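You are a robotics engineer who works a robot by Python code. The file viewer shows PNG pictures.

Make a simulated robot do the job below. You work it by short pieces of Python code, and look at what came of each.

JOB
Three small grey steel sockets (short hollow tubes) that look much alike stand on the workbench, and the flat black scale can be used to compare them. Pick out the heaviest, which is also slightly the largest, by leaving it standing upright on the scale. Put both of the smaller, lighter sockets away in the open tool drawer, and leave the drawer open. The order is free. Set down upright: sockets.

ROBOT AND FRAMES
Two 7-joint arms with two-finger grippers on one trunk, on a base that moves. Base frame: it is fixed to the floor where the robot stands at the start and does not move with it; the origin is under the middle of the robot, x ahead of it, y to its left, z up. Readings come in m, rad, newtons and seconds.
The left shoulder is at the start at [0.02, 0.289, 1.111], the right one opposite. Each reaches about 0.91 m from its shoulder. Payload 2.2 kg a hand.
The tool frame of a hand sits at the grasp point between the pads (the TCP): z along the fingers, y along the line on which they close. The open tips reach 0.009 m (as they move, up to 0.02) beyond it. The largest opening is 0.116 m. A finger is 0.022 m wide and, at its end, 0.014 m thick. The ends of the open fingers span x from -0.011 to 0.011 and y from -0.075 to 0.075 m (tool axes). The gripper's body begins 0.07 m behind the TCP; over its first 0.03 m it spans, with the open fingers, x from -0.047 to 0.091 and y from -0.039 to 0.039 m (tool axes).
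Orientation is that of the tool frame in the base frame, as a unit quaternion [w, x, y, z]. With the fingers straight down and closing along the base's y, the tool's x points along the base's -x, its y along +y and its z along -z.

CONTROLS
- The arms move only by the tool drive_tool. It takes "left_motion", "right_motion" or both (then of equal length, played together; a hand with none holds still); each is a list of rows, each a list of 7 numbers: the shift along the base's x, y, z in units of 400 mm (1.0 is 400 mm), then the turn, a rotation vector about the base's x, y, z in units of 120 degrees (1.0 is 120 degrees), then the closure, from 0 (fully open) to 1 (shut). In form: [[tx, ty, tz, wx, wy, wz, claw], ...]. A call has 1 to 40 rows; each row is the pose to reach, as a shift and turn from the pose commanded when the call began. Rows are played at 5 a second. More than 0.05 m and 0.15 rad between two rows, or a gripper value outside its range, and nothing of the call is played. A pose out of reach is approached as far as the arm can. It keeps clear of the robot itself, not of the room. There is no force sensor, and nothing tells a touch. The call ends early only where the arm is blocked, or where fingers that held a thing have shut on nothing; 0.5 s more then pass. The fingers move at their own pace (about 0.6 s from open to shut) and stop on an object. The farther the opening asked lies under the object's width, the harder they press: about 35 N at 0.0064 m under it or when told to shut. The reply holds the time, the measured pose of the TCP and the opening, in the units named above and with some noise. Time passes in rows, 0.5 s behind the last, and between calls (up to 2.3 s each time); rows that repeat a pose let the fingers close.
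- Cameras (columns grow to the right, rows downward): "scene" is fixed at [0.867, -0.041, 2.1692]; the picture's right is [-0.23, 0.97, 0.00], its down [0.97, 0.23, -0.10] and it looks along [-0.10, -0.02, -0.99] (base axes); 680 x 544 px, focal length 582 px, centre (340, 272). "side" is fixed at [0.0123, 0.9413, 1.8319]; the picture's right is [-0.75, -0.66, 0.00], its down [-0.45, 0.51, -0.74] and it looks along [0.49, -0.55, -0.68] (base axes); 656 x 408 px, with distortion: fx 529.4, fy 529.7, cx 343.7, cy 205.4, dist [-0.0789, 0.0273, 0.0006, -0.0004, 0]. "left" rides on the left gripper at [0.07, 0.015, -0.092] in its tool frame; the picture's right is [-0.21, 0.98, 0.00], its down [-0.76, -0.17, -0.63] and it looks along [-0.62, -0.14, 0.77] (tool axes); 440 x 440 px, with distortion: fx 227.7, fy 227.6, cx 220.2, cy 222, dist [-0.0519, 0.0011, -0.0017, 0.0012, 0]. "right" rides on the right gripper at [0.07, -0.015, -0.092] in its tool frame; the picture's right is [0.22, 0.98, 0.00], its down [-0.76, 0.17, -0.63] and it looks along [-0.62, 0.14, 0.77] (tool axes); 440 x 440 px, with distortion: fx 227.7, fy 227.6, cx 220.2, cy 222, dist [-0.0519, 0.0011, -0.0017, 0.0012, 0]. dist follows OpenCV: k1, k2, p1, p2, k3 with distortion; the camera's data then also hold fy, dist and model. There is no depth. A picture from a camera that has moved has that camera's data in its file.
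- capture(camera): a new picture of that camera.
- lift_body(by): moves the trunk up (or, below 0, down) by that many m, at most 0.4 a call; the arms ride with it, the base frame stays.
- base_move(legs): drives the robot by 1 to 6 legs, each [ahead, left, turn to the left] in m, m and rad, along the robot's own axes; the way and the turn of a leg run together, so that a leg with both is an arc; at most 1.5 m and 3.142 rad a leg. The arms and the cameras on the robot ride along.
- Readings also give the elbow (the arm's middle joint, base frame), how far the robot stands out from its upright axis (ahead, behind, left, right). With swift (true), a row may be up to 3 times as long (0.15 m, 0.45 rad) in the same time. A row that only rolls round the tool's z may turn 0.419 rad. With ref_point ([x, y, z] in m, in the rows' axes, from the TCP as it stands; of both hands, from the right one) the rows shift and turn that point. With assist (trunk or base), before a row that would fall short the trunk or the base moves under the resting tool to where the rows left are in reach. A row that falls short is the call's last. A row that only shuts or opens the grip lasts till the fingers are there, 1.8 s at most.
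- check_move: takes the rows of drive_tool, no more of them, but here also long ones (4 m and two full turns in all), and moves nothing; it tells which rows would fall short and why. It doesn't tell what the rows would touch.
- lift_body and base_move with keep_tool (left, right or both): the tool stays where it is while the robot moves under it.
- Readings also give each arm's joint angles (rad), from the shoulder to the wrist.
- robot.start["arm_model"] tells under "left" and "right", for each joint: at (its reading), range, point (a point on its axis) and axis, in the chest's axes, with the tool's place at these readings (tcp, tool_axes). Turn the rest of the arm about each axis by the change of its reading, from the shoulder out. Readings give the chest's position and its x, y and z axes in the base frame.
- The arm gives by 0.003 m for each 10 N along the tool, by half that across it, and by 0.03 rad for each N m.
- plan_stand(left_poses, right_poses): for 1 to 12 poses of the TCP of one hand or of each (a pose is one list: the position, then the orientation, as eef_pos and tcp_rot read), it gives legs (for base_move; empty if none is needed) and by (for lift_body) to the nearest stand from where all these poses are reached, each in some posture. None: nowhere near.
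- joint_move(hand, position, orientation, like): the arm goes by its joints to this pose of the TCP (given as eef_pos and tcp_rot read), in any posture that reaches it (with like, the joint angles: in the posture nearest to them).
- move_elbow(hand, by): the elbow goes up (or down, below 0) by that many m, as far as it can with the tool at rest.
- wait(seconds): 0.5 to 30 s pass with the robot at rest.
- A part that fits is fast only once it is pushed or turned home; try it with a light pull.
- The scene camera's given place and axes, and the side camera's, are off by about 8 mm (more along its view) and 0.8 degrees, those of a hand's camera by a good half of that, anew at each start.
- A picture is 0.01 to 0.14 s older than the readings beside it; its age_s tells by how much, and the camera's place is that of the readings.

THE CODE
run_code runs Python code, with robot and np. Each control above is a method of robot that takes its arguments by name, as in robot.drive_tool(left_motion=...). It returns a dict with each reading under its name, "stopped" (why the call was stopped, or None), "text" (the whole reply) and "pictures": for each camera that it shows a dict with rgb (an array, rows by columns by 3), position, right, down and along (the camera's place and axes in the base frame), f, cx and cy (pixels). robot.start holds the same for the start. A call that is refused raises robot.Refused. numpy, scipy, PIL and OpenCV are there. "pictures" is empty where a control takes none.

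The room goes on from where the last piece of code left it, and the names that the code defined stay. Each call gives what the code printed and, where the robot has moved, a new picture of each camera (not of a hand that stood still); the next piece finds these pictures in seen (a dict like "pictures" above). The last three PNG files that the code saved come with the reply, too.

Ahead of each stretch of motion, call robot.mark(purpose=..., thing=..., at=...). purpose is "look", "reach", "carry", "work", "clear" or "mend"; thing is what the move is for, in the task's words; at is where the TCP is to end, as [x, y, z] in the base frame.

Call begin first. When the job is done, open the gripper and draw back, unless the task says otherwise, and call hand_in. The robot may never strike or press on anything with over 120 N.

Request:
begin()

```text
The code runs in /workdir/runs/start0.
time: 0.0
left_eef_pos: [0.4885, 0.315, 1.1657]
left_tcp_rot: [-0.001, 0.0, 1.0, -0.001]
left_grip_width: 0.1143
left_joint angles: [2.847, 0.033, -0.037, 1.587, -0.021, -1.258, -0.038]
left_elbow: [0.1526, 0.3003, 1.4523]
right_eef_pos: [0.3826, -0.1192, 1.1129]
right_tcp_rot: [-0.001, 0.0, 1.0, 0.001]
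right_grip_width: 0.1145
right_joint angles: [2.953, 0.01, 0.503, 1.936, -0.115, -1.045, 0.552]
right_elbow: [0.1154, -0.2767, 1.4651]
trunk travel left (down, up): [-0.254, 0.236]
robot x, y, heading: [0.0023, 0.002, -0.002]
stands out: [0.536, 0.274, 0.391, 0.355]
chest position: [0.0034, 0.001, 1.1098]
chest axes: [[1.0, 0.0, -0.0031], [0.0, 1.0, -0.0008], [0.0031, 0.0008, 1.0]]
at 0 s; pictures: scene, right, left, side
```

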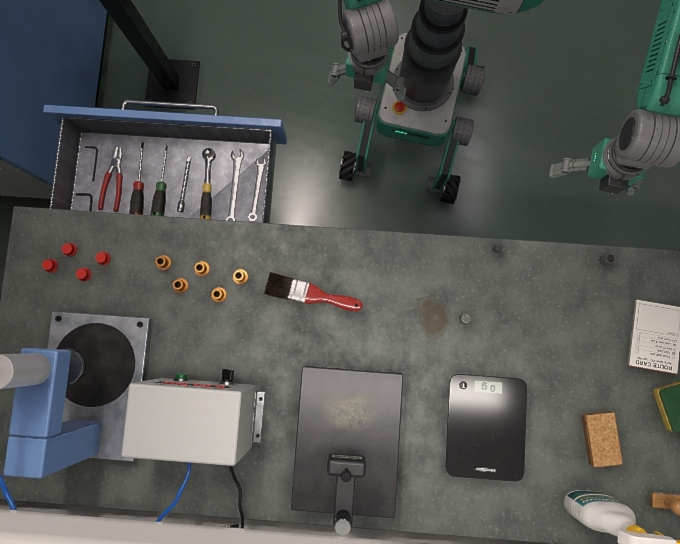

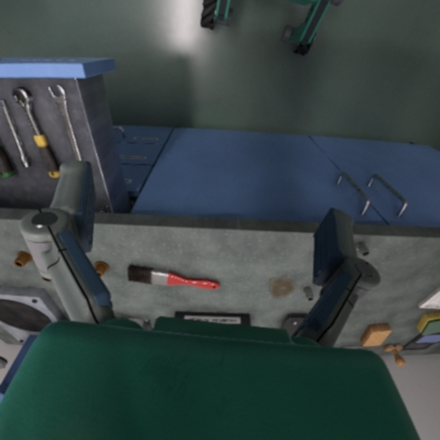

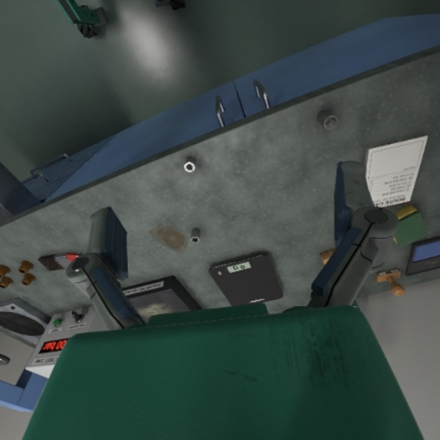

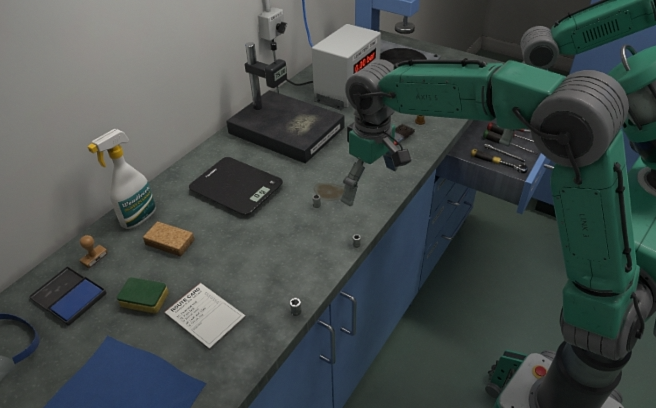

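```python
import cv2
from PIL import Image
S=robot.start
print(S.keys())
for k,v in S['pictures'].items():
    print(k,{a:(b if a!='rgb' else b.shape) for a,b in v.items()})
print(S['arm_model'])
def crop(img,box,s,name):
    im=Image.fromarray(img).crop(box); im=im.resize((im.width*s,im.height*s),Image.BICUBIC); im.save(name)
P=S['pictures']
crop(P['scene']['rgb'],(420,220,680,490),4,'a.png')
crop(P['side']['rgb'],(180,140,400,330),5,'b.png')
crop(P['scene']['rgb'],(20,80,320,310),4,'c.png')
```

```text
dict_keys(['stopped', 'text', 'time', 'left_eef_pos', 'left_tcp_rot', 'left_grip_width', 'left_joint angles', 'left_elbow', 'right_eef_pos', 'right_tcp_rot', 'right_grip_width', 'right_joint angles', 'right_elbow', 'trunk travel left (down, up)', 'robot x, y, heading', 'stands out', 'chest position', 'chest axes', 'pictures', 'arm_model'])
scene {'position': array([ 0.867 , -0.041 ,  2.1692]), 'right': array([-0.2316,  0.9728,  0.    ]), 'down': array([ 0.9675,  0.2304, -0.1038]), 'along': array([-0.101 , -0.0241, -0.9946]), 'f': 581.5, 'cx': 340.0, 'cy': 272.0, 'age_s': 0.109, 'rgb': (544, 680, 3)}
right {'position': array([ 0.3135, -0.1336,  1.2056]), 'right': array([-2.131e-01,  9.770e-01,  7.000e-04]), 'down': array([0.7575, 0.1648, 0.6318]), 'along': array([ 0.6171,  0.1352, -0.7751]), 'f': 227.7, 'cx': 220.2, 'cy': 222.0, 'fy': 227.6, 'dist': array([-0.0519,  0.0011, -0.0017,  0.0012,  0.    ]), 'model': 'radial', 'age_s': 0.083, 'rgb': (440, 440, 3)}
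left {'position': array([0.4195, 0.3316, 1.2573]), 'right': array([ 2.148e-01,  9.766e-01, -6.000e-04]), 'down': array([ 0.757 , -0.1661,  0.6319]), 'along': array([ 0.617 , -0.1362, -0.7751]), 'f': 227.7, 'cx': 220.2, 'cy': 222.0, 'fy': 227.6, 'dist': array([-0.0519,  0.0011, -0.0017,  0.0012,  0.    ]), 'model': 'radial', 'age_s': 0.086, 'rgb': (440, 440, 3)}
side {'position': array([0.0123, 0.9413, 1.8319]), 'right': array([-0.7487, -0.6629,  0.    ]), 'down': array([-0.4477,  0.5057, -0.7375]), 'along': array([ 0.4888, -0.5522, -0.6754]), 'f': 529.4, 'cx': 343.7, 'cy': 205.4, 'fy': 529.7, 'dist': array([-0.0789,  0.0273,  0.0006, -0.0004,  0.    ]), 'model': 'radial', 'age_s': 0.101, 'rgb': (408, 656, 3)}
{'left': {'at': [2.84698, 0.03281, -0.03752, 1.58633, -0.02129, -1.25786, -0.03892], 'range': [[-1.15192, 2.96706], [-0.40143, 2.56563], [-2.56563, 2.56563], [0.03491, 2.51327], [-2.86234, 2.86234], [-2.00713, 2.00713], [-3.00197, 3.00197]], 'point': [[0.0165, 0.2147, 0.0013], [0.0165, 0.2877, 0.0013], [0.0479, 0.2911, 0.1059], [0.151, 0.3005, 0.3408], [0.2628, 0.3055, 0.338], [0.4804, 0.314, 0.2688], [0.4807, 0.314, 0.2138]], 'axis': [[0.0, -1.0, -0.0008], [-0.9578, -0.0002, 0.2873], [-0.2872, -0.032, -0.9573], [-0.0453, 0.9988, -0.0198], [-0.9523, -0.0372, 0.303], [0.0388, -0.9992, -0.0005], [-0.0051, -0.0007, 1.0]], 'slides': [False, False, False, False, False, False, False], 'tcp': [0.4814, 0.3141, 0.0612], 'tool_axes': [[-1.0, 0.0, -0.0051], [0.0, 1.0, 0.0007], [0.0051, 0.0007, -1.0]]}, 'right': {'at': [2.95275, 0.0103, 0.50231, 1.9354, -0.11606, -1.04598, 0.55065], 'range': [[-1.15192, 2.96706], [-0.40143, 2.56563], [-2.56563, 2.56563], [0.03491, 2.51327], [-2.86234, 2.86234], [-2.00713, 2.00713], [-3.00197, 3.00197]], 'point': [[0.0165, -0.2166, 0.0009], [0.0165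, -0.2895, 0.0008], [0.0367, -0.2907, 0.1082], [0.1107, -0.2785, 0.3537], [0.2053, -0.2246, 0.3272], [0.3743, -0.1209, 0.2138], [0.3746, -0.1209, 0.1588]], 'axis': [[0.0, -1.0, -0.0008], [0.9828, 0.0002, -0.1847], [0.1846, -0.0111, 0.9827], [-0.4716, 0.8763, 0.0985], [0.7398, 0.4539, -0.4967], [0.5239, -0.8518, 0.002], [0.0053, 0.0009, -1.0]], 'slides': [False, False, False, False, False, False, False], 'tcp': [0.3754, -0.1207, 0.0061], 'tool_axes': [[-1.0, -0.0008, -0.0053], [-0.0008, 1.0, 0.0009], [0.0053, 0.0009, -1.0]]}}
at 0 s; pictures: a.png, b.png, c.png
```

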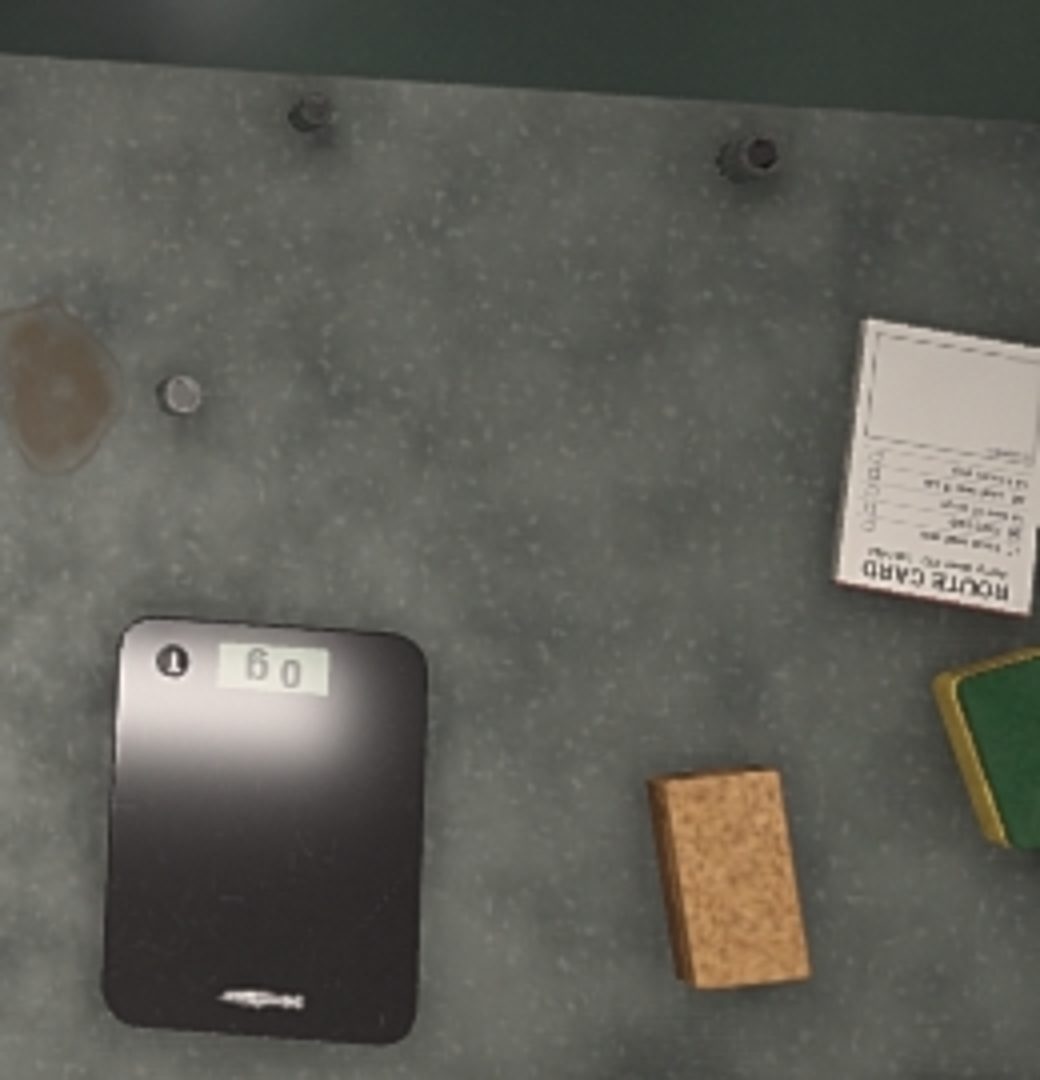

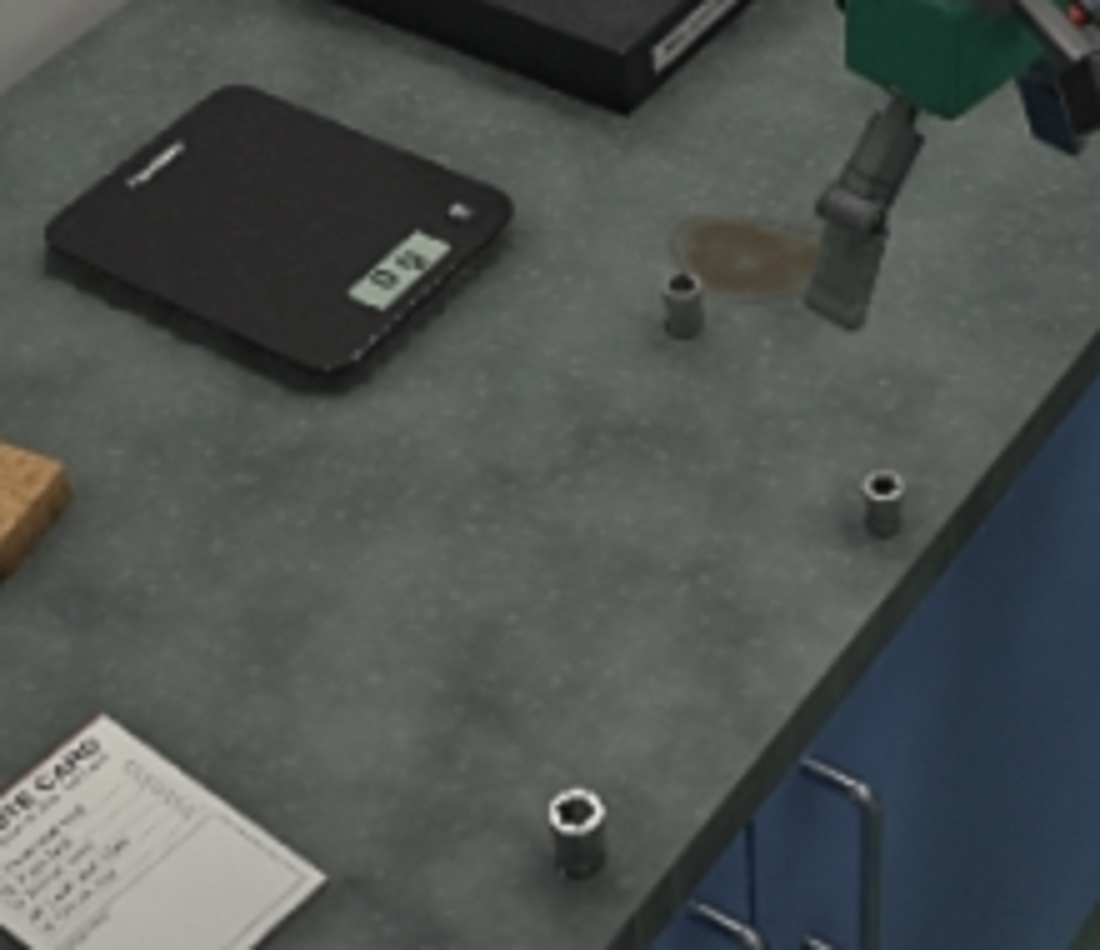

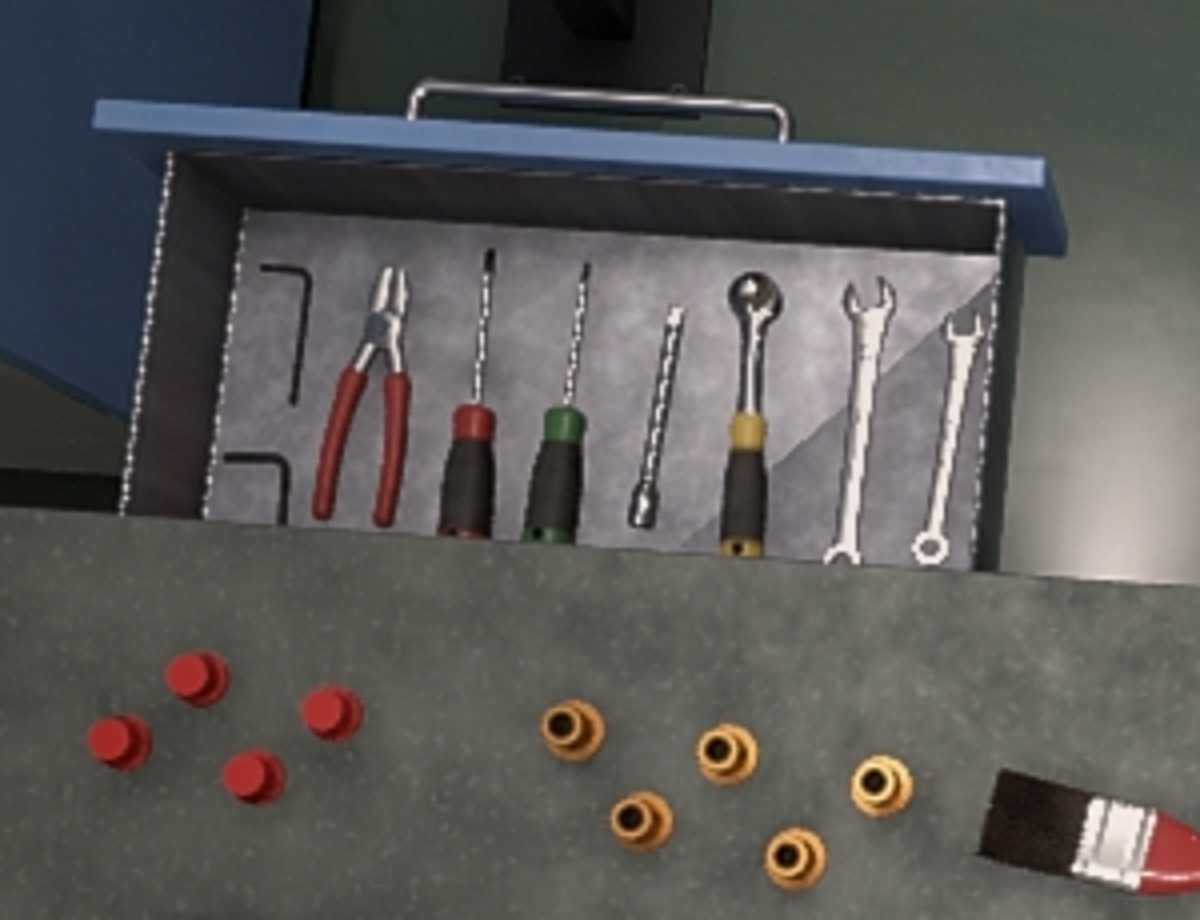

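```python
def cap(cam,n=1):
    L=[]
    for i in range(n):
        r=robot.capture(camera=cam); L.append(r['pictures'][cam])
    p=dict(L[-1]); p['rgb']=np.clip(np.mean([l['rgb'].astype(float) for l in L],0)+.5,0,255).astype(np.uint8)
    for k in ('position','right','down','along'): p[k]=np.mean([l[k] for l in L],0)
    return p
def Kd(p):
    K=np.array([[p['f'],0,p['cx']],[0,p.get('fy',p['f']),p['cy']],[0,0,1.]]); d=np.array(p.get('dist',np.zeros(5)),float); return K,d
def RM(p): return np.array([p['right'],p['down'],p['along']],float)
def ray(p,u,v):
    K,d=Kd(p); x=cv2.undistortPoints(np.array([[[u,v]]],float),K,d)[0,0]
    r=RM(p).T@np.array([x[0],x[1],1]); return np.array(p['position'],float),r/np.linalg.norm(r)
def onz(p,u,v,z):
    o,r=ray(p,u,v); return o+r*(z-o[2])/r[2]
def proj(p,X):
    K,d=Kd(p); X=np.atleast_2d(np.array(X,float)); c=(X-p['position'])@RM(p).T
    return cv2.projectPoints(c,np.zeros(3),np.zeros(3),K,d)[0][:,0]
def tri(obs):
    A=np.zeros((3,3));b=np.zeros(3);R=[]
    for p,u,v in obs:
        o,r=ray(p,u,v);M=np.eye(3)-np.outer(r,r);A+=M;b+=M@o;R.append((o,M))
    X=np.linalg.solve(A,b); return X,[round(float(np.linalg.norm(M@(X-o))),4) for o,M in R]
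P0={c:cap(c,6) for c in ('scene','side','left','right')}
def tiles(lst,name,h=16,s=10,gain=1.3):
    T=[]
    for p,u,v in lst:
        im=Image.fromarray(p['rgb']).crop((u-h,v-h,u+h,v+h)).resize((2*h*s,2*h*s),Image.BICUBIC)
        T.append(np.clip(np.array(im)*gain,0,255).astype(np.uint8))
    n=3
    while len(T)%n: T.append(T[0]*0)
    Image.fromarray(np.vstack([np.hstack(T[i:i+n]) for i in range(0,len(T),n)])).save(name)
tiles([(P0['scene'],607,259),(P0['scene'],498,248),(P0['scene'],465,318),(P0['side'],295,306),(P0['side'],356,240),(P0['side'],316,201),(P0['left'],328,120),(P0['left'],190,165),(P0['left'],196,236)],'a.png')
crop(P0['left']['rgb'],(0,0,440,330),3,'b.png')
crop(P0['right']['rgb'],(0,0,440,360),3,'c.png')
np.set_printoptions(precision=4,suppress=True)
print(robot.capture(camera='side')['text'])
```

```text
taken
at 0 s; pictures: a.png, b.png, c.png
```

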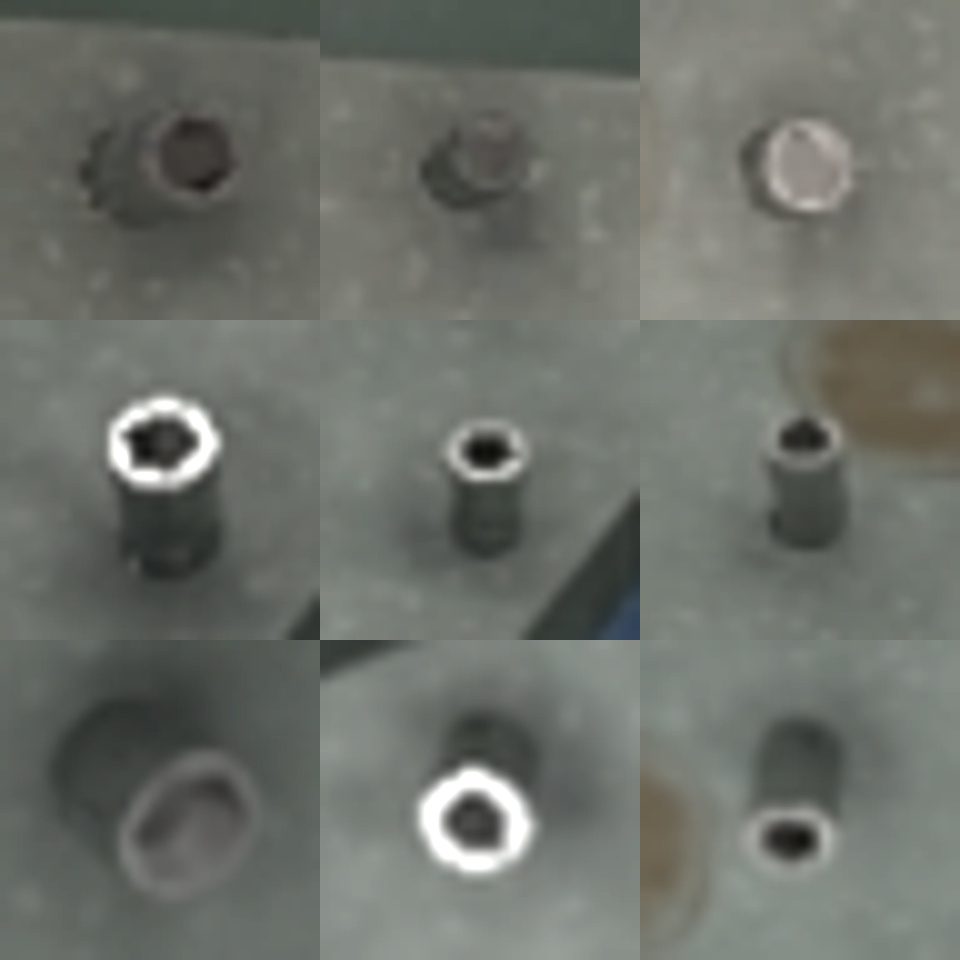

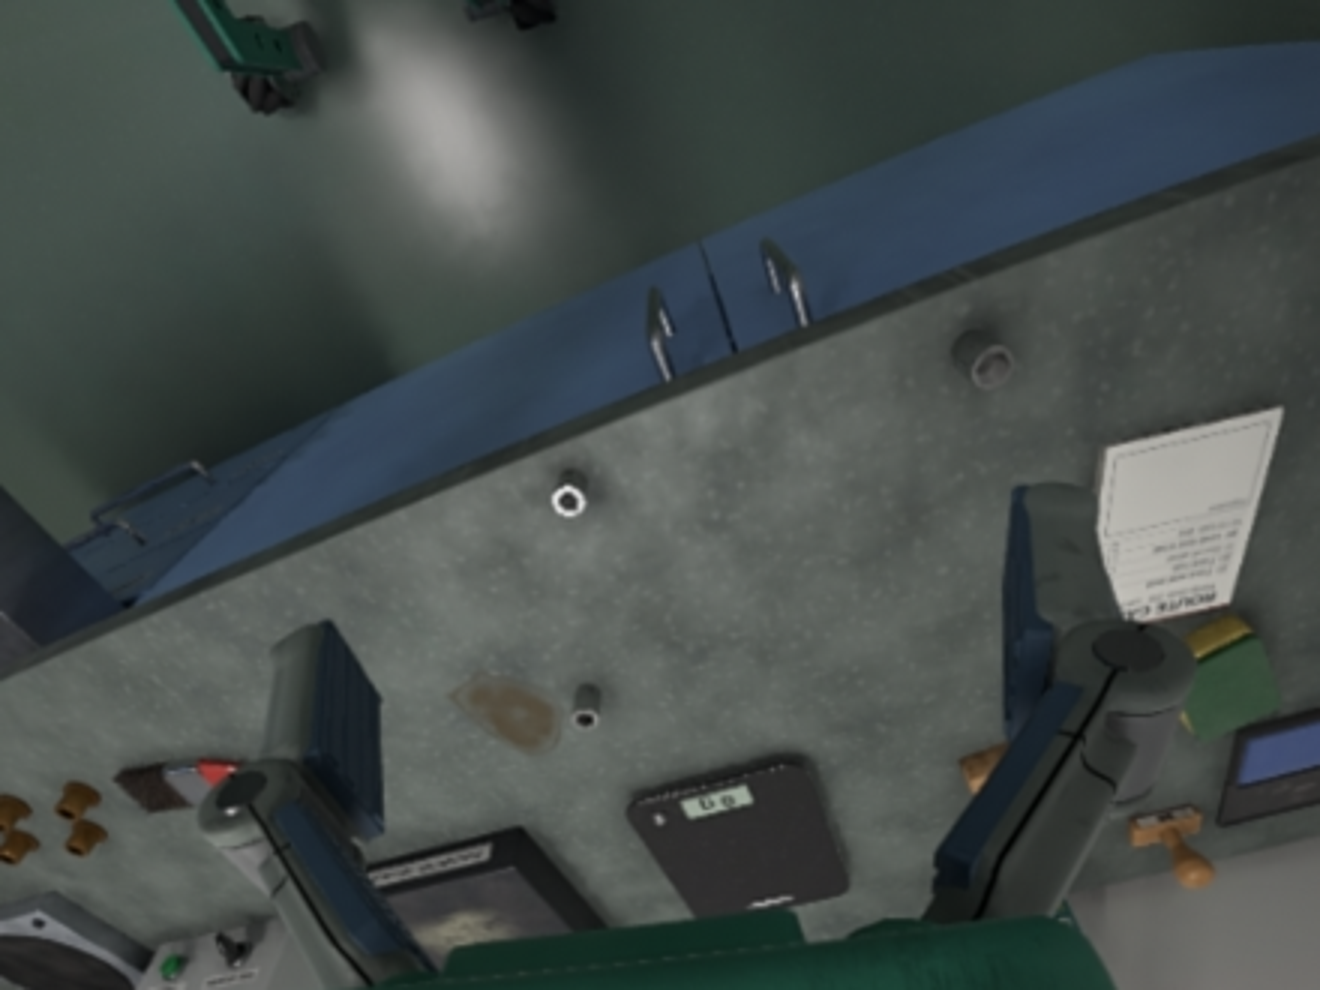

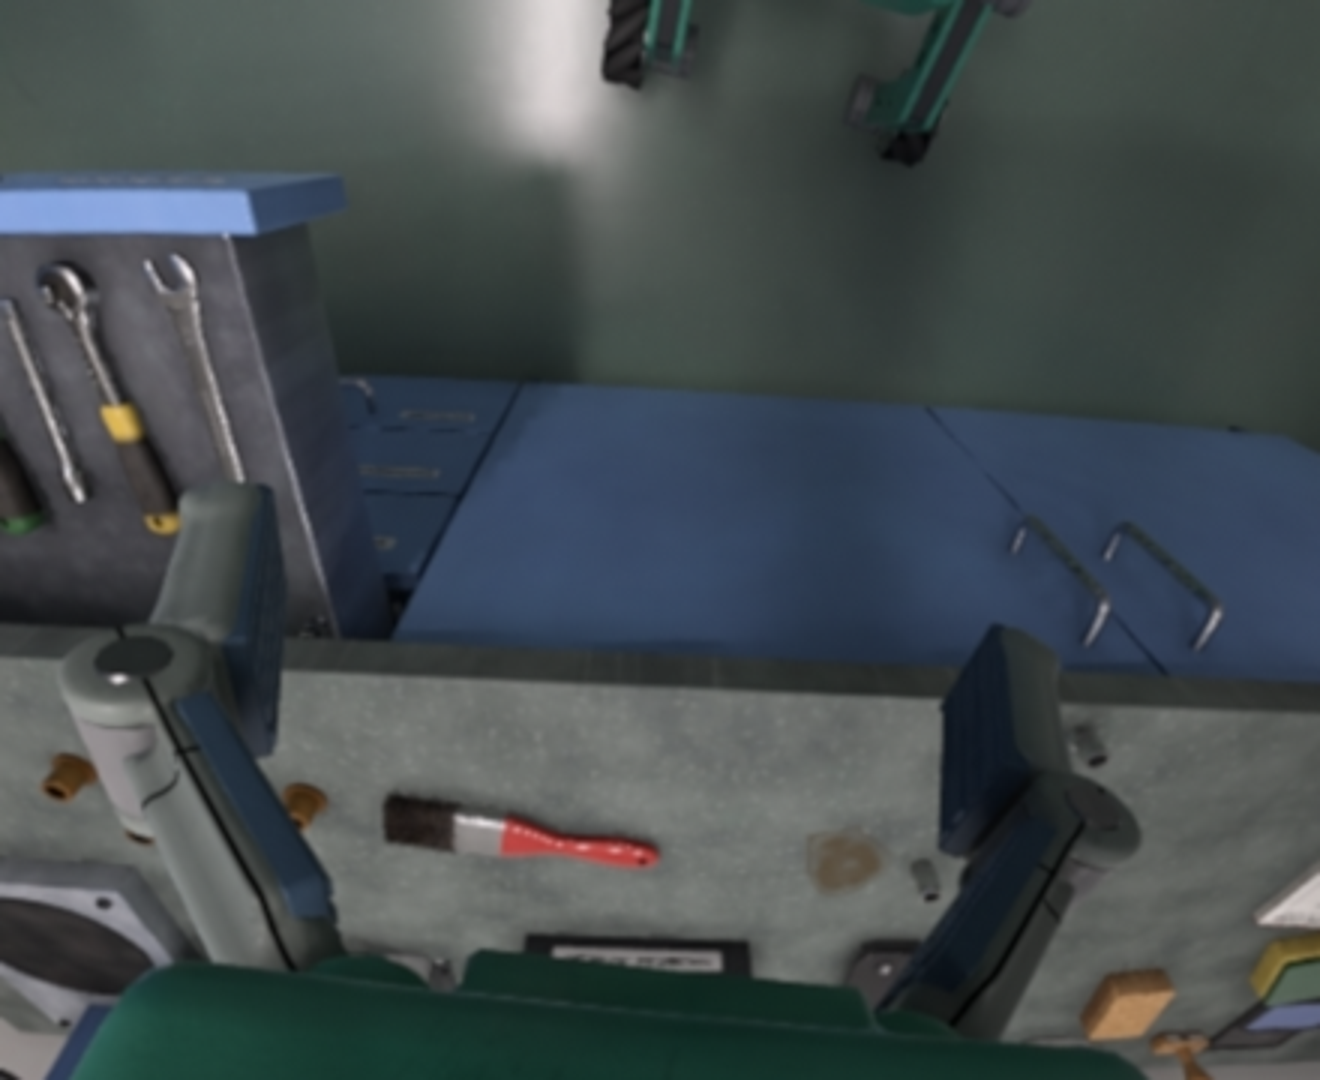

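```python
F={'A':dict(scene=(610.3,258.5),side=(295.3,302.3),left=(330.8,122.5)),
'B':dict(scene=(499.3,247.3),side=(356.7,237.1),left=(189.5,167.0),right=(365.7,252.7)),
'C':dict(scene=(465.8,318.5),side=(316.4,196.7),left=(195,240),right=(310.7,298.3)),
'btn':dict(scene=(463,385.3),side=(272,182.2),left=(219.5,273.3),right=(295,323)),
'card1':dict(scene=(636.3,299.7),side=(245.2,315.8),left=(368.3,149.3)),
}
for k,f in F.items():
    X,e=tri([(P0[c],*uv) for c,uv in f.items()]); print(k,X,e,[round(float((X-P0[c]['position'])@P0[c]['along']/P0[c]['f']*1000),3) for c in f])
crop(P0['side']['rgb'],(420,100,580,240),7,'a.png')
crop(P0['scene']['rgb'],(150,105,300,235),7,'b.png')
crop(P0['right']['rgb'],(0,50,150,220),6,'c.png')
```

```text
A [0.5621 0.4869 0.894 ] [0.0168, 0.0062, 0.0126] [2.212, 2.178, 1.53]
B [0.5911 0.245  0.8858] [0.0181, 0.0092, 0.0105, 0.0059] [2.231, 2.468, 1.781, 2.066]
C [0.7658 0.2045 0.8885] [0.0173, 0.0094, 0.0121, 0.0045] [2.198, 2.668, 2.27, 2.506]
btn [0.911  0.2308 0.8771] [0.017, 0.0075, 0.0136, 0.0037] [2.191, 2.789, 2.686, 2.954]
card1 [0.6355 0.5724 0.8635] [0.0166, 0.0066, 0.0129] [2.248, 2.196, 1.782]
at 0 s; pictures: a.png, b.png, c.png
```

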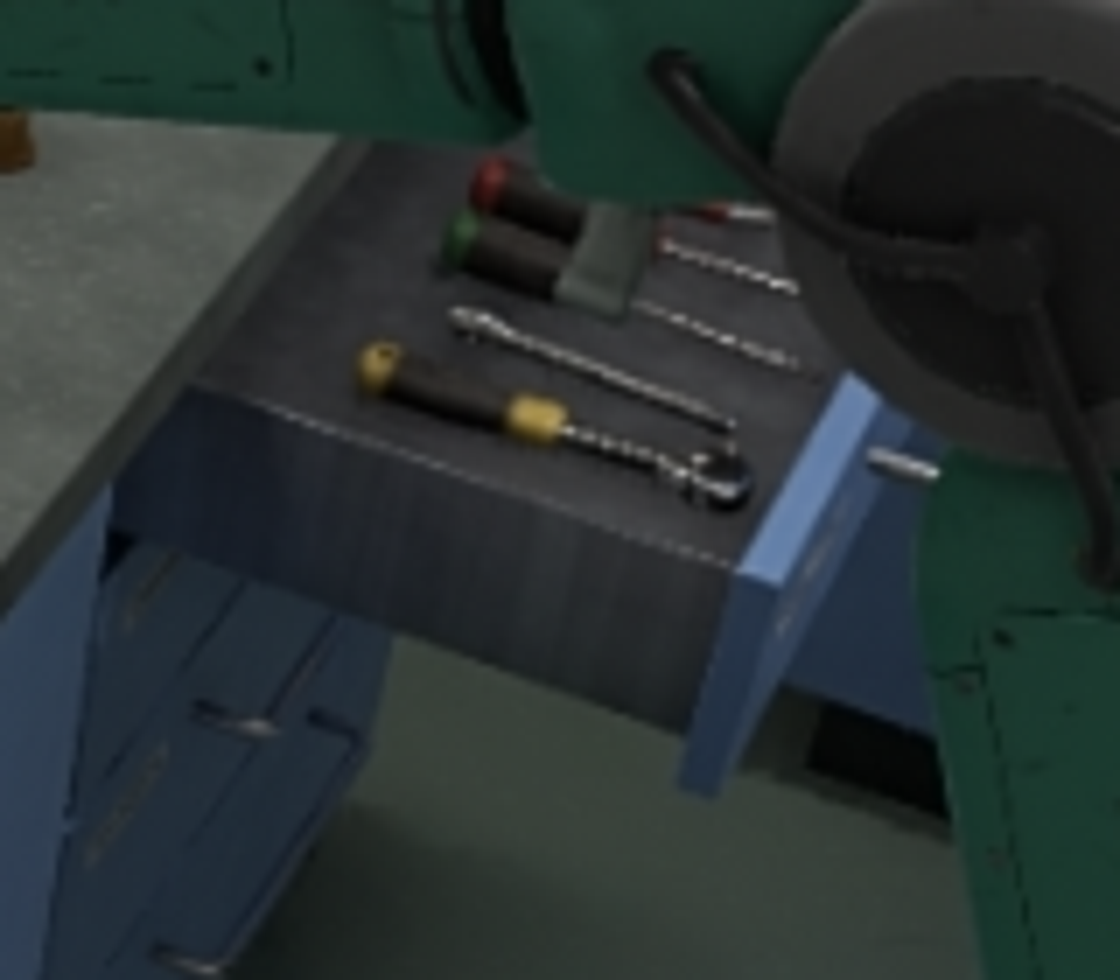

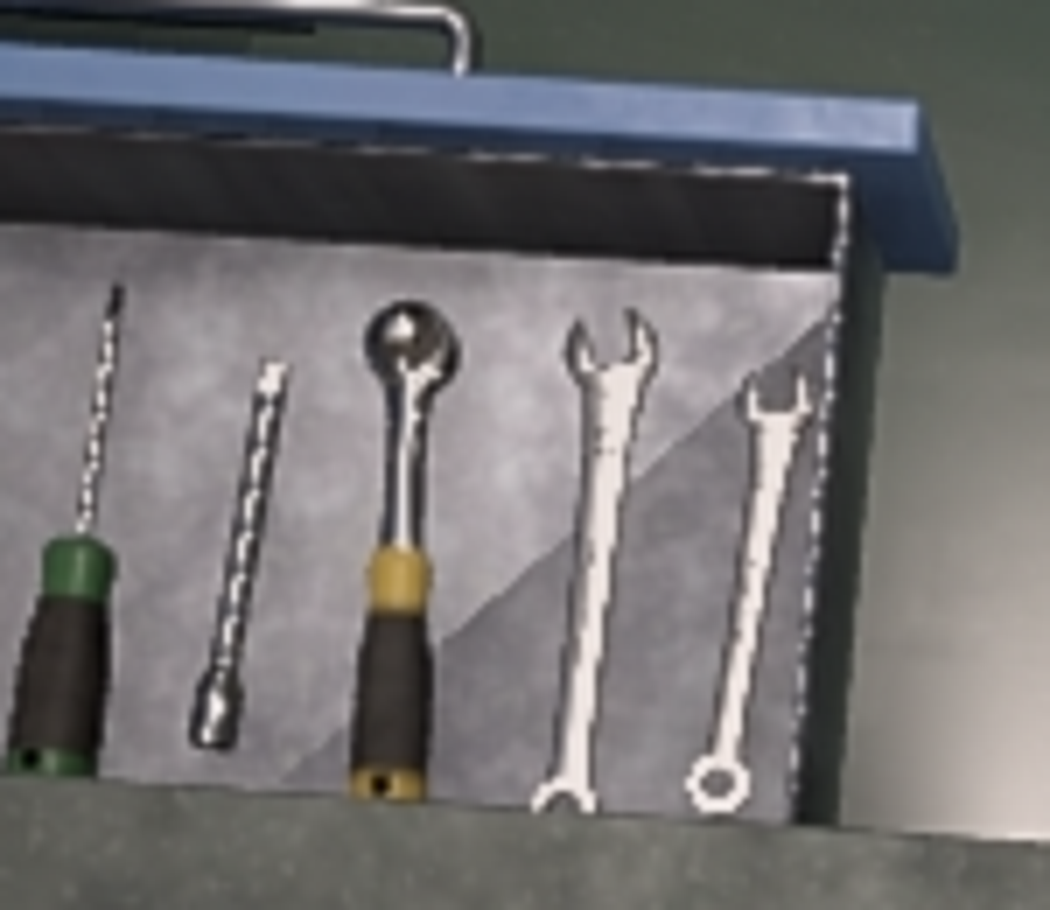

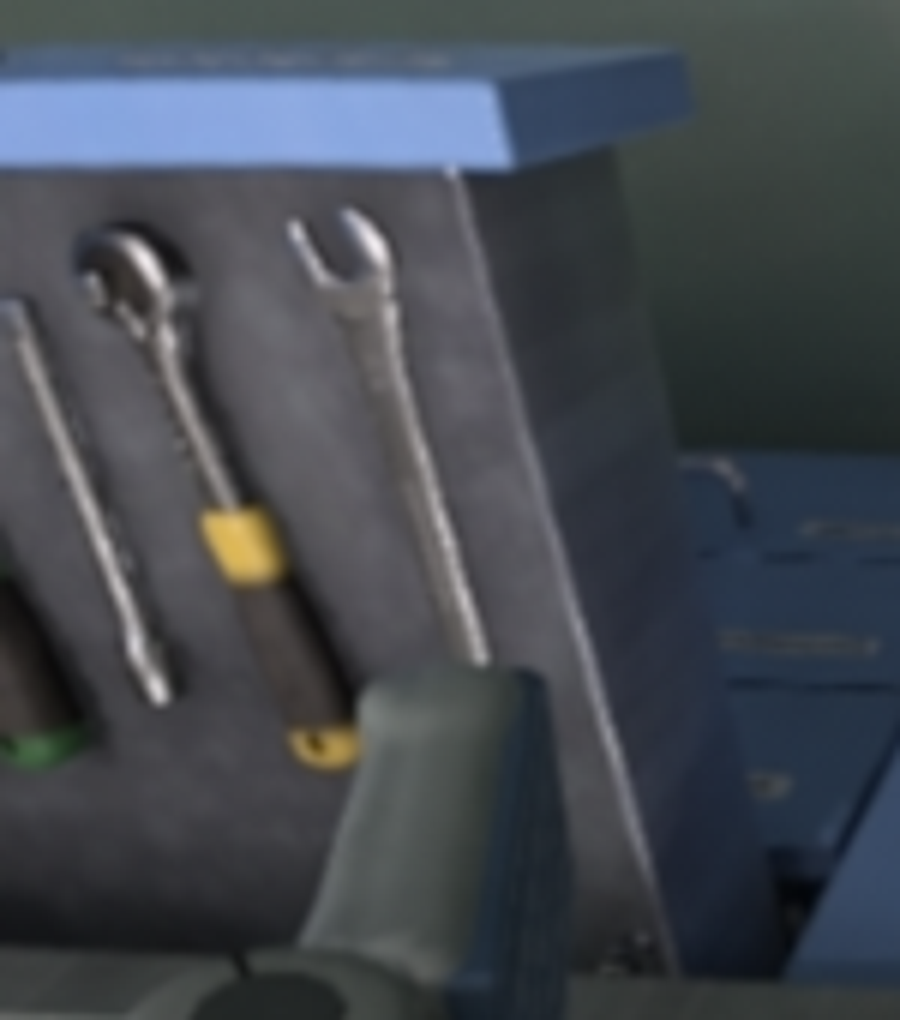

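```python
from scipy.spatial.transform import Rotation as Rot
from scipy.optimize import least_squares
def Q(q): return Rot.from_quat([q[1],q[2],q[3],q[0]])
def tips(pos,q,w):
    L=[[sx*.011,sy*(w/2+t),.009] for sy in(-1,1) for t in (0,.014) for sx in (-1,1)]
    return Q(q).apply(L)+pos
def view(p,box,s,name=None,pts=None,gain=1.0,lab=True):
    im=Image.fromarray(p['rgb']).crop(box); im=np.array(im.resize((im.width*s,im.height*s),Image.BICUBIC))
    im=np.ascontiguousarray(np.clip(im*float(gain),0,255).astype(np.uint8))
    if pts is not None:
        for i,(u,v) in enumerate(proj(p,pts)):
            c=(int((u-box[0])*s),int((v-box[1])*s)); cv2.circle(im,c,2,(255,0,0),-1)
            if lab: cv2.putText(im,str(i),(c[0]+3,c[1]-3),0,.4,(255,255,0))
    if name: Image.fromarray(im).save(name)
    return im
tl=tips(np.array(S['left_eef_pos']),S['left_tcp_rot'],.1144); tr=tips(np.array(S['right_eef_pos']),S['right_tcp_rot'],.1144)
a=view(P0['scene'],(535,135,605,205),8,pts=tl,gain=1.4); b=view(P0['scene'],(315,45,385,115),8,pts=tr,gain=1.4)
c=view(P0['side'],(320,150,390,220),8,pts=tl,gain=1.8); d=view(P0['side'],(470,100,540,170),8,pts=tr,gain=1.8)
Image.fromarray(np.vstack([np.hstack([a,b]),np.hstack([c,d])])).save('a.png')
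view(P0['left'],(60,140,400,300),4,'b.png',tl,1.6);view(P0['right'],(30,140,370,300),4,'c.png',tr,1.6);
```

```text
at 0 s; pictures: a.png, b.png, c.png
```

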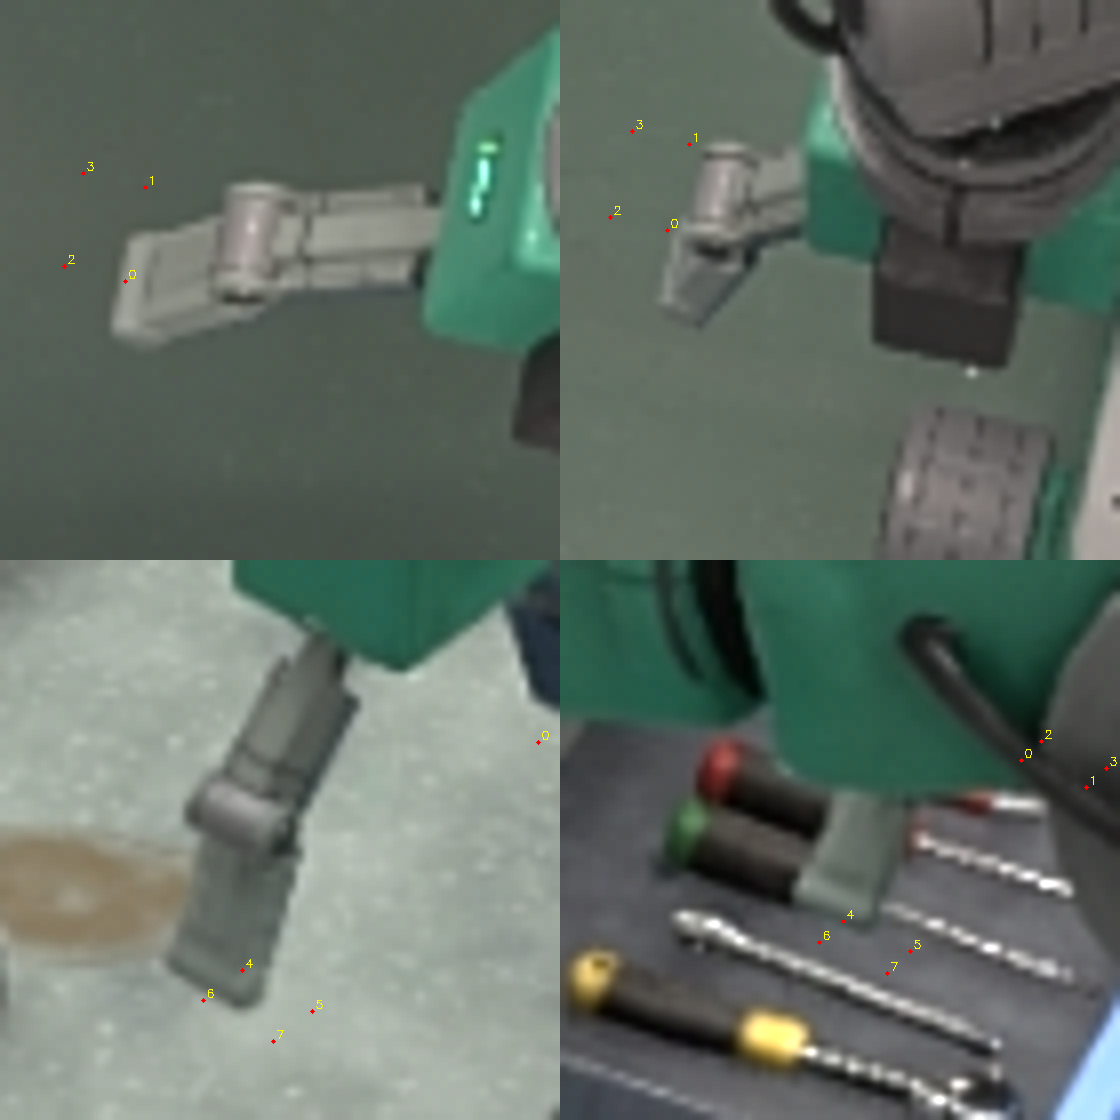

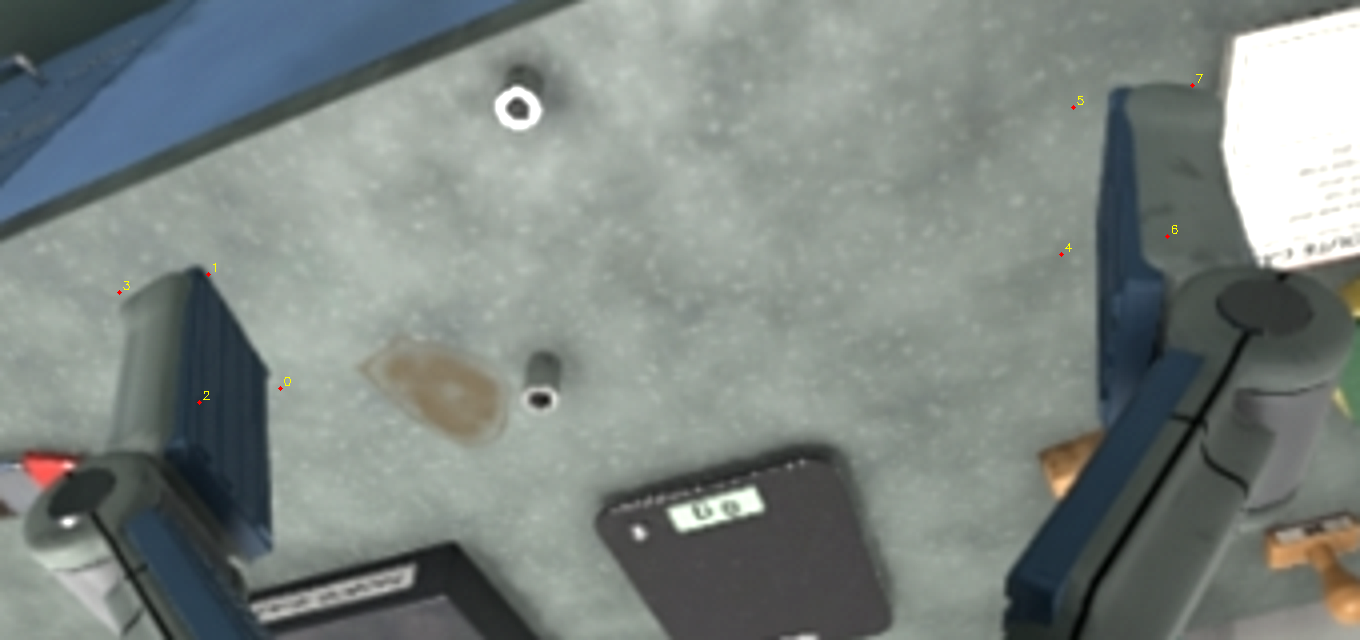

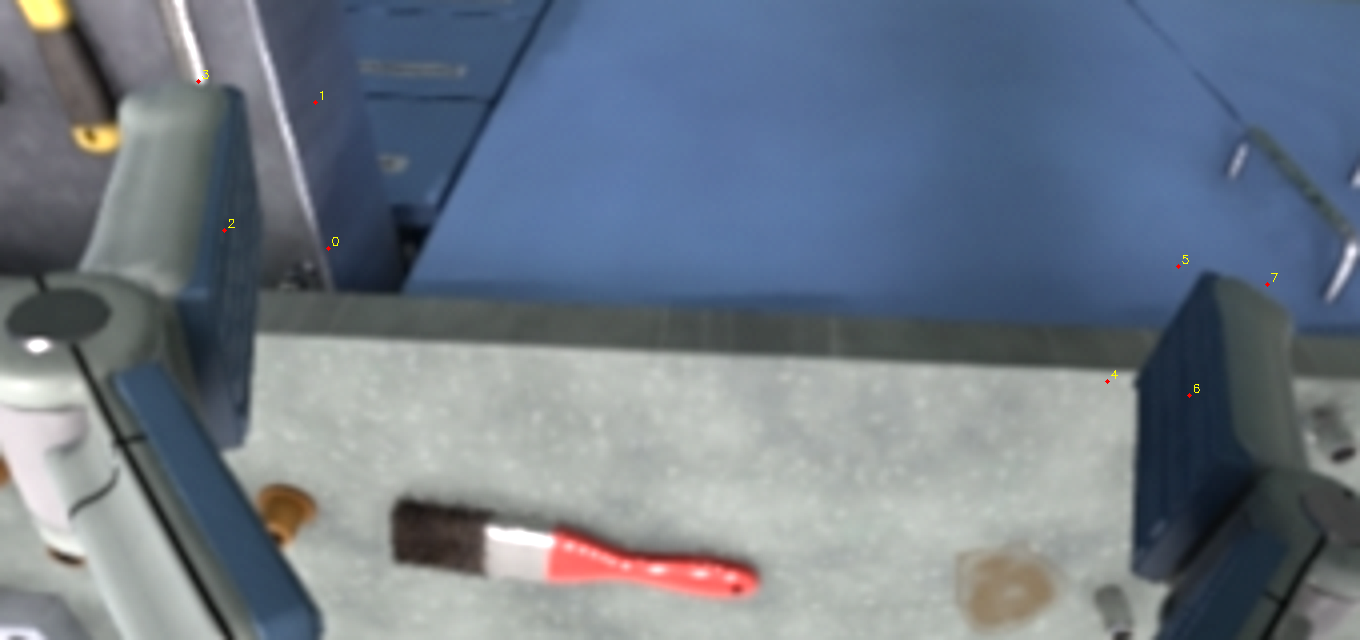

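```python
F.update({'df1':dict(scene=(281.0,119.4),side=(531.1,183.7),right=(82.8,63.7)),
'df2':dict(scene=(280.7,126.4),side=(525.6,181.7),right=(85.5,78)),
'df3':dict(scene=(286.3,144),side=(516.9,212.6),right=(115.7,69.2)),
'ycol':dict(scene=(207.1,187.9),side=(496.6,159.7),right=(40.5,140.8)),
'yhole':dict(scene=(204.1,217),side=(474.9,150.3),right=(52.8,174)),
'stain':dict(scene=(436,316.5),side=(329.6,192.4),left=(172.5,237.7),right=(284.3,286.5)),
'logo':dict(scene=(485.5,469.7),side=(211.2,173),left=(257.3,300.7)),
'disp':dict(scene=(488.2,387.3),side=(260,194.2),left=(239,267.3)),
'brush':dict(scene=(298,289.5),right=(160,278.5)),
'ext':dict(scene=(180.5,211.5),side=(484,145),right=(26.8,167.2)),
})
cams=['scene','side','left','right']
EP={'left':(np.array(S['left_eef_pos']),Q(S['left_tcp_rot'])),'right':(np.array(S['right_eef_pos']),Q(S['right_tcp_rot']))}
def corr(p,d):
    R=RM(p); R2=Rot.from_rotvec(d[:3]).as_matrix()@R
    q=dict(p); q['right'],q['down'],q['along']=R2; q['position']=np.array(p['position'])+R.T@d[3:6]; return q
names=list(F); X0=np.array([tri([(P0[c],*uv) for c,uv in F[k].items()])[0] for k in names])
FO=[('left','left','p',1,-1,109.5,206.7,1.5),('left','left','p',-1,-1,127.2,233.5,1.5),('left','left','p',1,1,338.2,162.5,1.5),('left','left','p',-1,1,334.2,196,3),
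('left','left','h',1,-1,80.5,263,.7),('left','left','h',1,1,376.2,216.7,.7),
('right','right','p',1,-1,90.2,162,1.5),('right','right','p',-1,-1,95.5,195,3),('right','right','p',1,1,332,208.2,1.5),('right','right','p',-1,1,314,235,1.5),
('right','right','h',1,-1,44.5,219,.7),('right','right','h',1,1,365,268,1),
('scene','left','o',-1,-1,548.9,176.2,1),('scene','left','o',1,-1,551.2,164.7,1),('scene','right','o',-1,-1,327.5,83.1,1),('scene','right','p',-1,-1,332.7,85.5,1.5),
('side','left','o',-1,1,341,200.6,1),('side','left','o',1,1,350.4,206,1),('side','right','o',-1,1,499.1,142.1,1),('side','right','o',1,1,508.1,145.6,1)]
g0=np.array([.0105,.060,.008, .014,.07,-.028, .011,.073,.008]); gs=np.array([.001,.002,.0015,.003,.01,.01,.0007,.0015,.0015])
def res(x):
    D=x[:24].reshape(4,6); g=x[24:33]; X=x[33:].reshape(-1,3); r=[]
    C={c:corr(P0[c],D[i]) for i,c in enumerate(cams)}
    for i,c in enumerate(cams):
        k=1 if i<2 else .55
        r+=list(D[i,:3]/(.009*k))+list(D[i,3:]/(np.array([.006,.006,.01])*k))
    r+=list((g-g0)/gs)
    for k,Xk in zip(names,X):
        for c,uv in F[k].items(): r+=list((proj(C[c],Xk)[0]-uv)/(.5 if k not in('brush','ext') else 1.5))
    for c,h,t,sx,sy,u,v,s in FO:
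        l=g.reshape(3,3)['pho'.index(t)]*[sx,sy,1]
        r+=list((proj(C[c],EP[h][0]+EP[h][1].apply(l))[0]-(u,v))/s)
    r.append((X[names.index('stain'),2]-X[names.index('card1'),2]+.001)/.001)
    r.append((X[names.index('logo'),2]-X[names.index('disp'),2])/.001)
    return np.array(r)
so=least_squares(res,np.r_[np.zeros(24),g0,X0.ravel()],loss='soft_l1',x_scale=.01)
D=dict(zip(cams,so.x[:24].reshape(4,6))); print(so.cost,D,so.x[24:33])
sd=np.sqrt(np.diag(np.linalg.inv(so.jac.T@so.jac)))[33:].reshape(-1,3)
XX=dict(zip(names,so.x[33:].reshape(-1,3)))
C0={c:corr(P0[c],D[c]) for c in cams}
for i,k in enumerate(names): print(k,XX[k],sd[i],[np.round(proj(C0[c],XX[k])[0]-uv,1) for c,uv in F[k].items()])
```

```text
16.97716452403129 {'scene': array([-0.0151,  0.0176, -0.0053,  0.0036, -0.0016, -0.005 ]), 'side': array([ 0.0021, -0.0025, -0.0093,  0.0035,  0.0064,  0.0112]), 'left': array([ 0.0036, -0.0025,  0.0009, -0.0018,  0.0025, -0.0051]), 'right': array([-0.0039, -0.0002, -0.0012,  0.0019,  0.0013,  0.0021])} [ 0.0105  0.0629  0.0087  0.0112  0.0591 -0.0348  0.011   0.0741  0.0078]
A [0.5557 0.4798 0.8898] [0.0015 0.0015 0.0027] [array([-0.1, -0.2]), array([-0.1,  0.1]), array([0.1, 0.1])]
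B [0.5849 0.2379 0.8845] [0.0014 0.0011 0.0024] [array([-0.1, -0.3]), array([-0.1, -0.2]), array([0.2, 0.1]), array([-0. , -0.1])]
C [0.7582 0.1974 0.8883] [0.0017 0.0013 0.0027] [array([ 0.1, -0. ]), array([-0.1,  0. ]), array([-0.1,  0. ]), array([-0.,  0.])]
btn [0.9018 0.2233 0.8776] [0.0022 0.0016 0.0032] [array([0.1, 0.2]), array([ 0.3, -0.4]), array([ 0., -0.]), array([ 0.1, -0.4])]
card1 [0.6289 0.5643 0.8609] [0.0018 0.002  0.0028] [array([-0.2,  0.4]), array([0. , 0.3]), array([-0.1, -0.1])]
df1 [ 0.3781 -0.3252  0.8084] [0.0015 0.0021 0.0037] [array([0.2, 0.1]), array([-0. ,  0.1]), array([-0.2,  0. ])]
df2 [ 0.3962 -0.3221  0.8099] [0.0016 0.002  0.0037] [array([-0.1,  0.1]), array([-0.4, -0.3]), array([ 0.1, -0.2])]
df3 [ 0.3957 -0.3225  0.6821] [0.0019 0.0022 0.0045] [array([-0.1, -0.1]), array([-0.6, -0.1]), array([ 0. , -0.2])]
ycol [ 0.5642 -0.4903  0.7082] [0.0022 0.003  0.0043] [array([-0.1, -0.1]), array([-0., -0.]), array([0.1, 0. ])]
yhole [ 0.6419 -0.4753  0.7168] [0.0023 0.0029 0.0043] [array([0., 0.]), array([0.3, 0.4]), array([-0.1,  0.3])]
stain [0.766  0.1363 0.859 ] [0.0019 0.0014 0.0028] [array([-0.1, -0.3]), array([ 0.3, -0.1]), array([0.3, 0. ]), array([0., 1.])]
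logo [1.066  0.3075 0.874 ] [0.0028 0.002  0.0034] [array([0.1, 0.1]), array([0.1, 0.1]), array([-0.2,  0. ])]
disp [0.893  0.2781 0.8739] [0.0022 0.0017 0.0033] [array([ 0. , -0.1]), array([-0.1, -0. ]), array([-0.,  0.])]
brush [ 0.7787 -0.1782  0.871 ] [0.0037 0.0031 0.0054] [array([0.5, 0.1]), array([-0.6, -0.1])]
ext [ 0.6405 -0.5422  0.7072] [0.0036 0.0051 0.007 ] [array([-0.2,  0.1]), array([ 0.7, -0.5]), array([ 0.6, -0. ])]
at 0 s; pictures: none, as the robot has not moved
```

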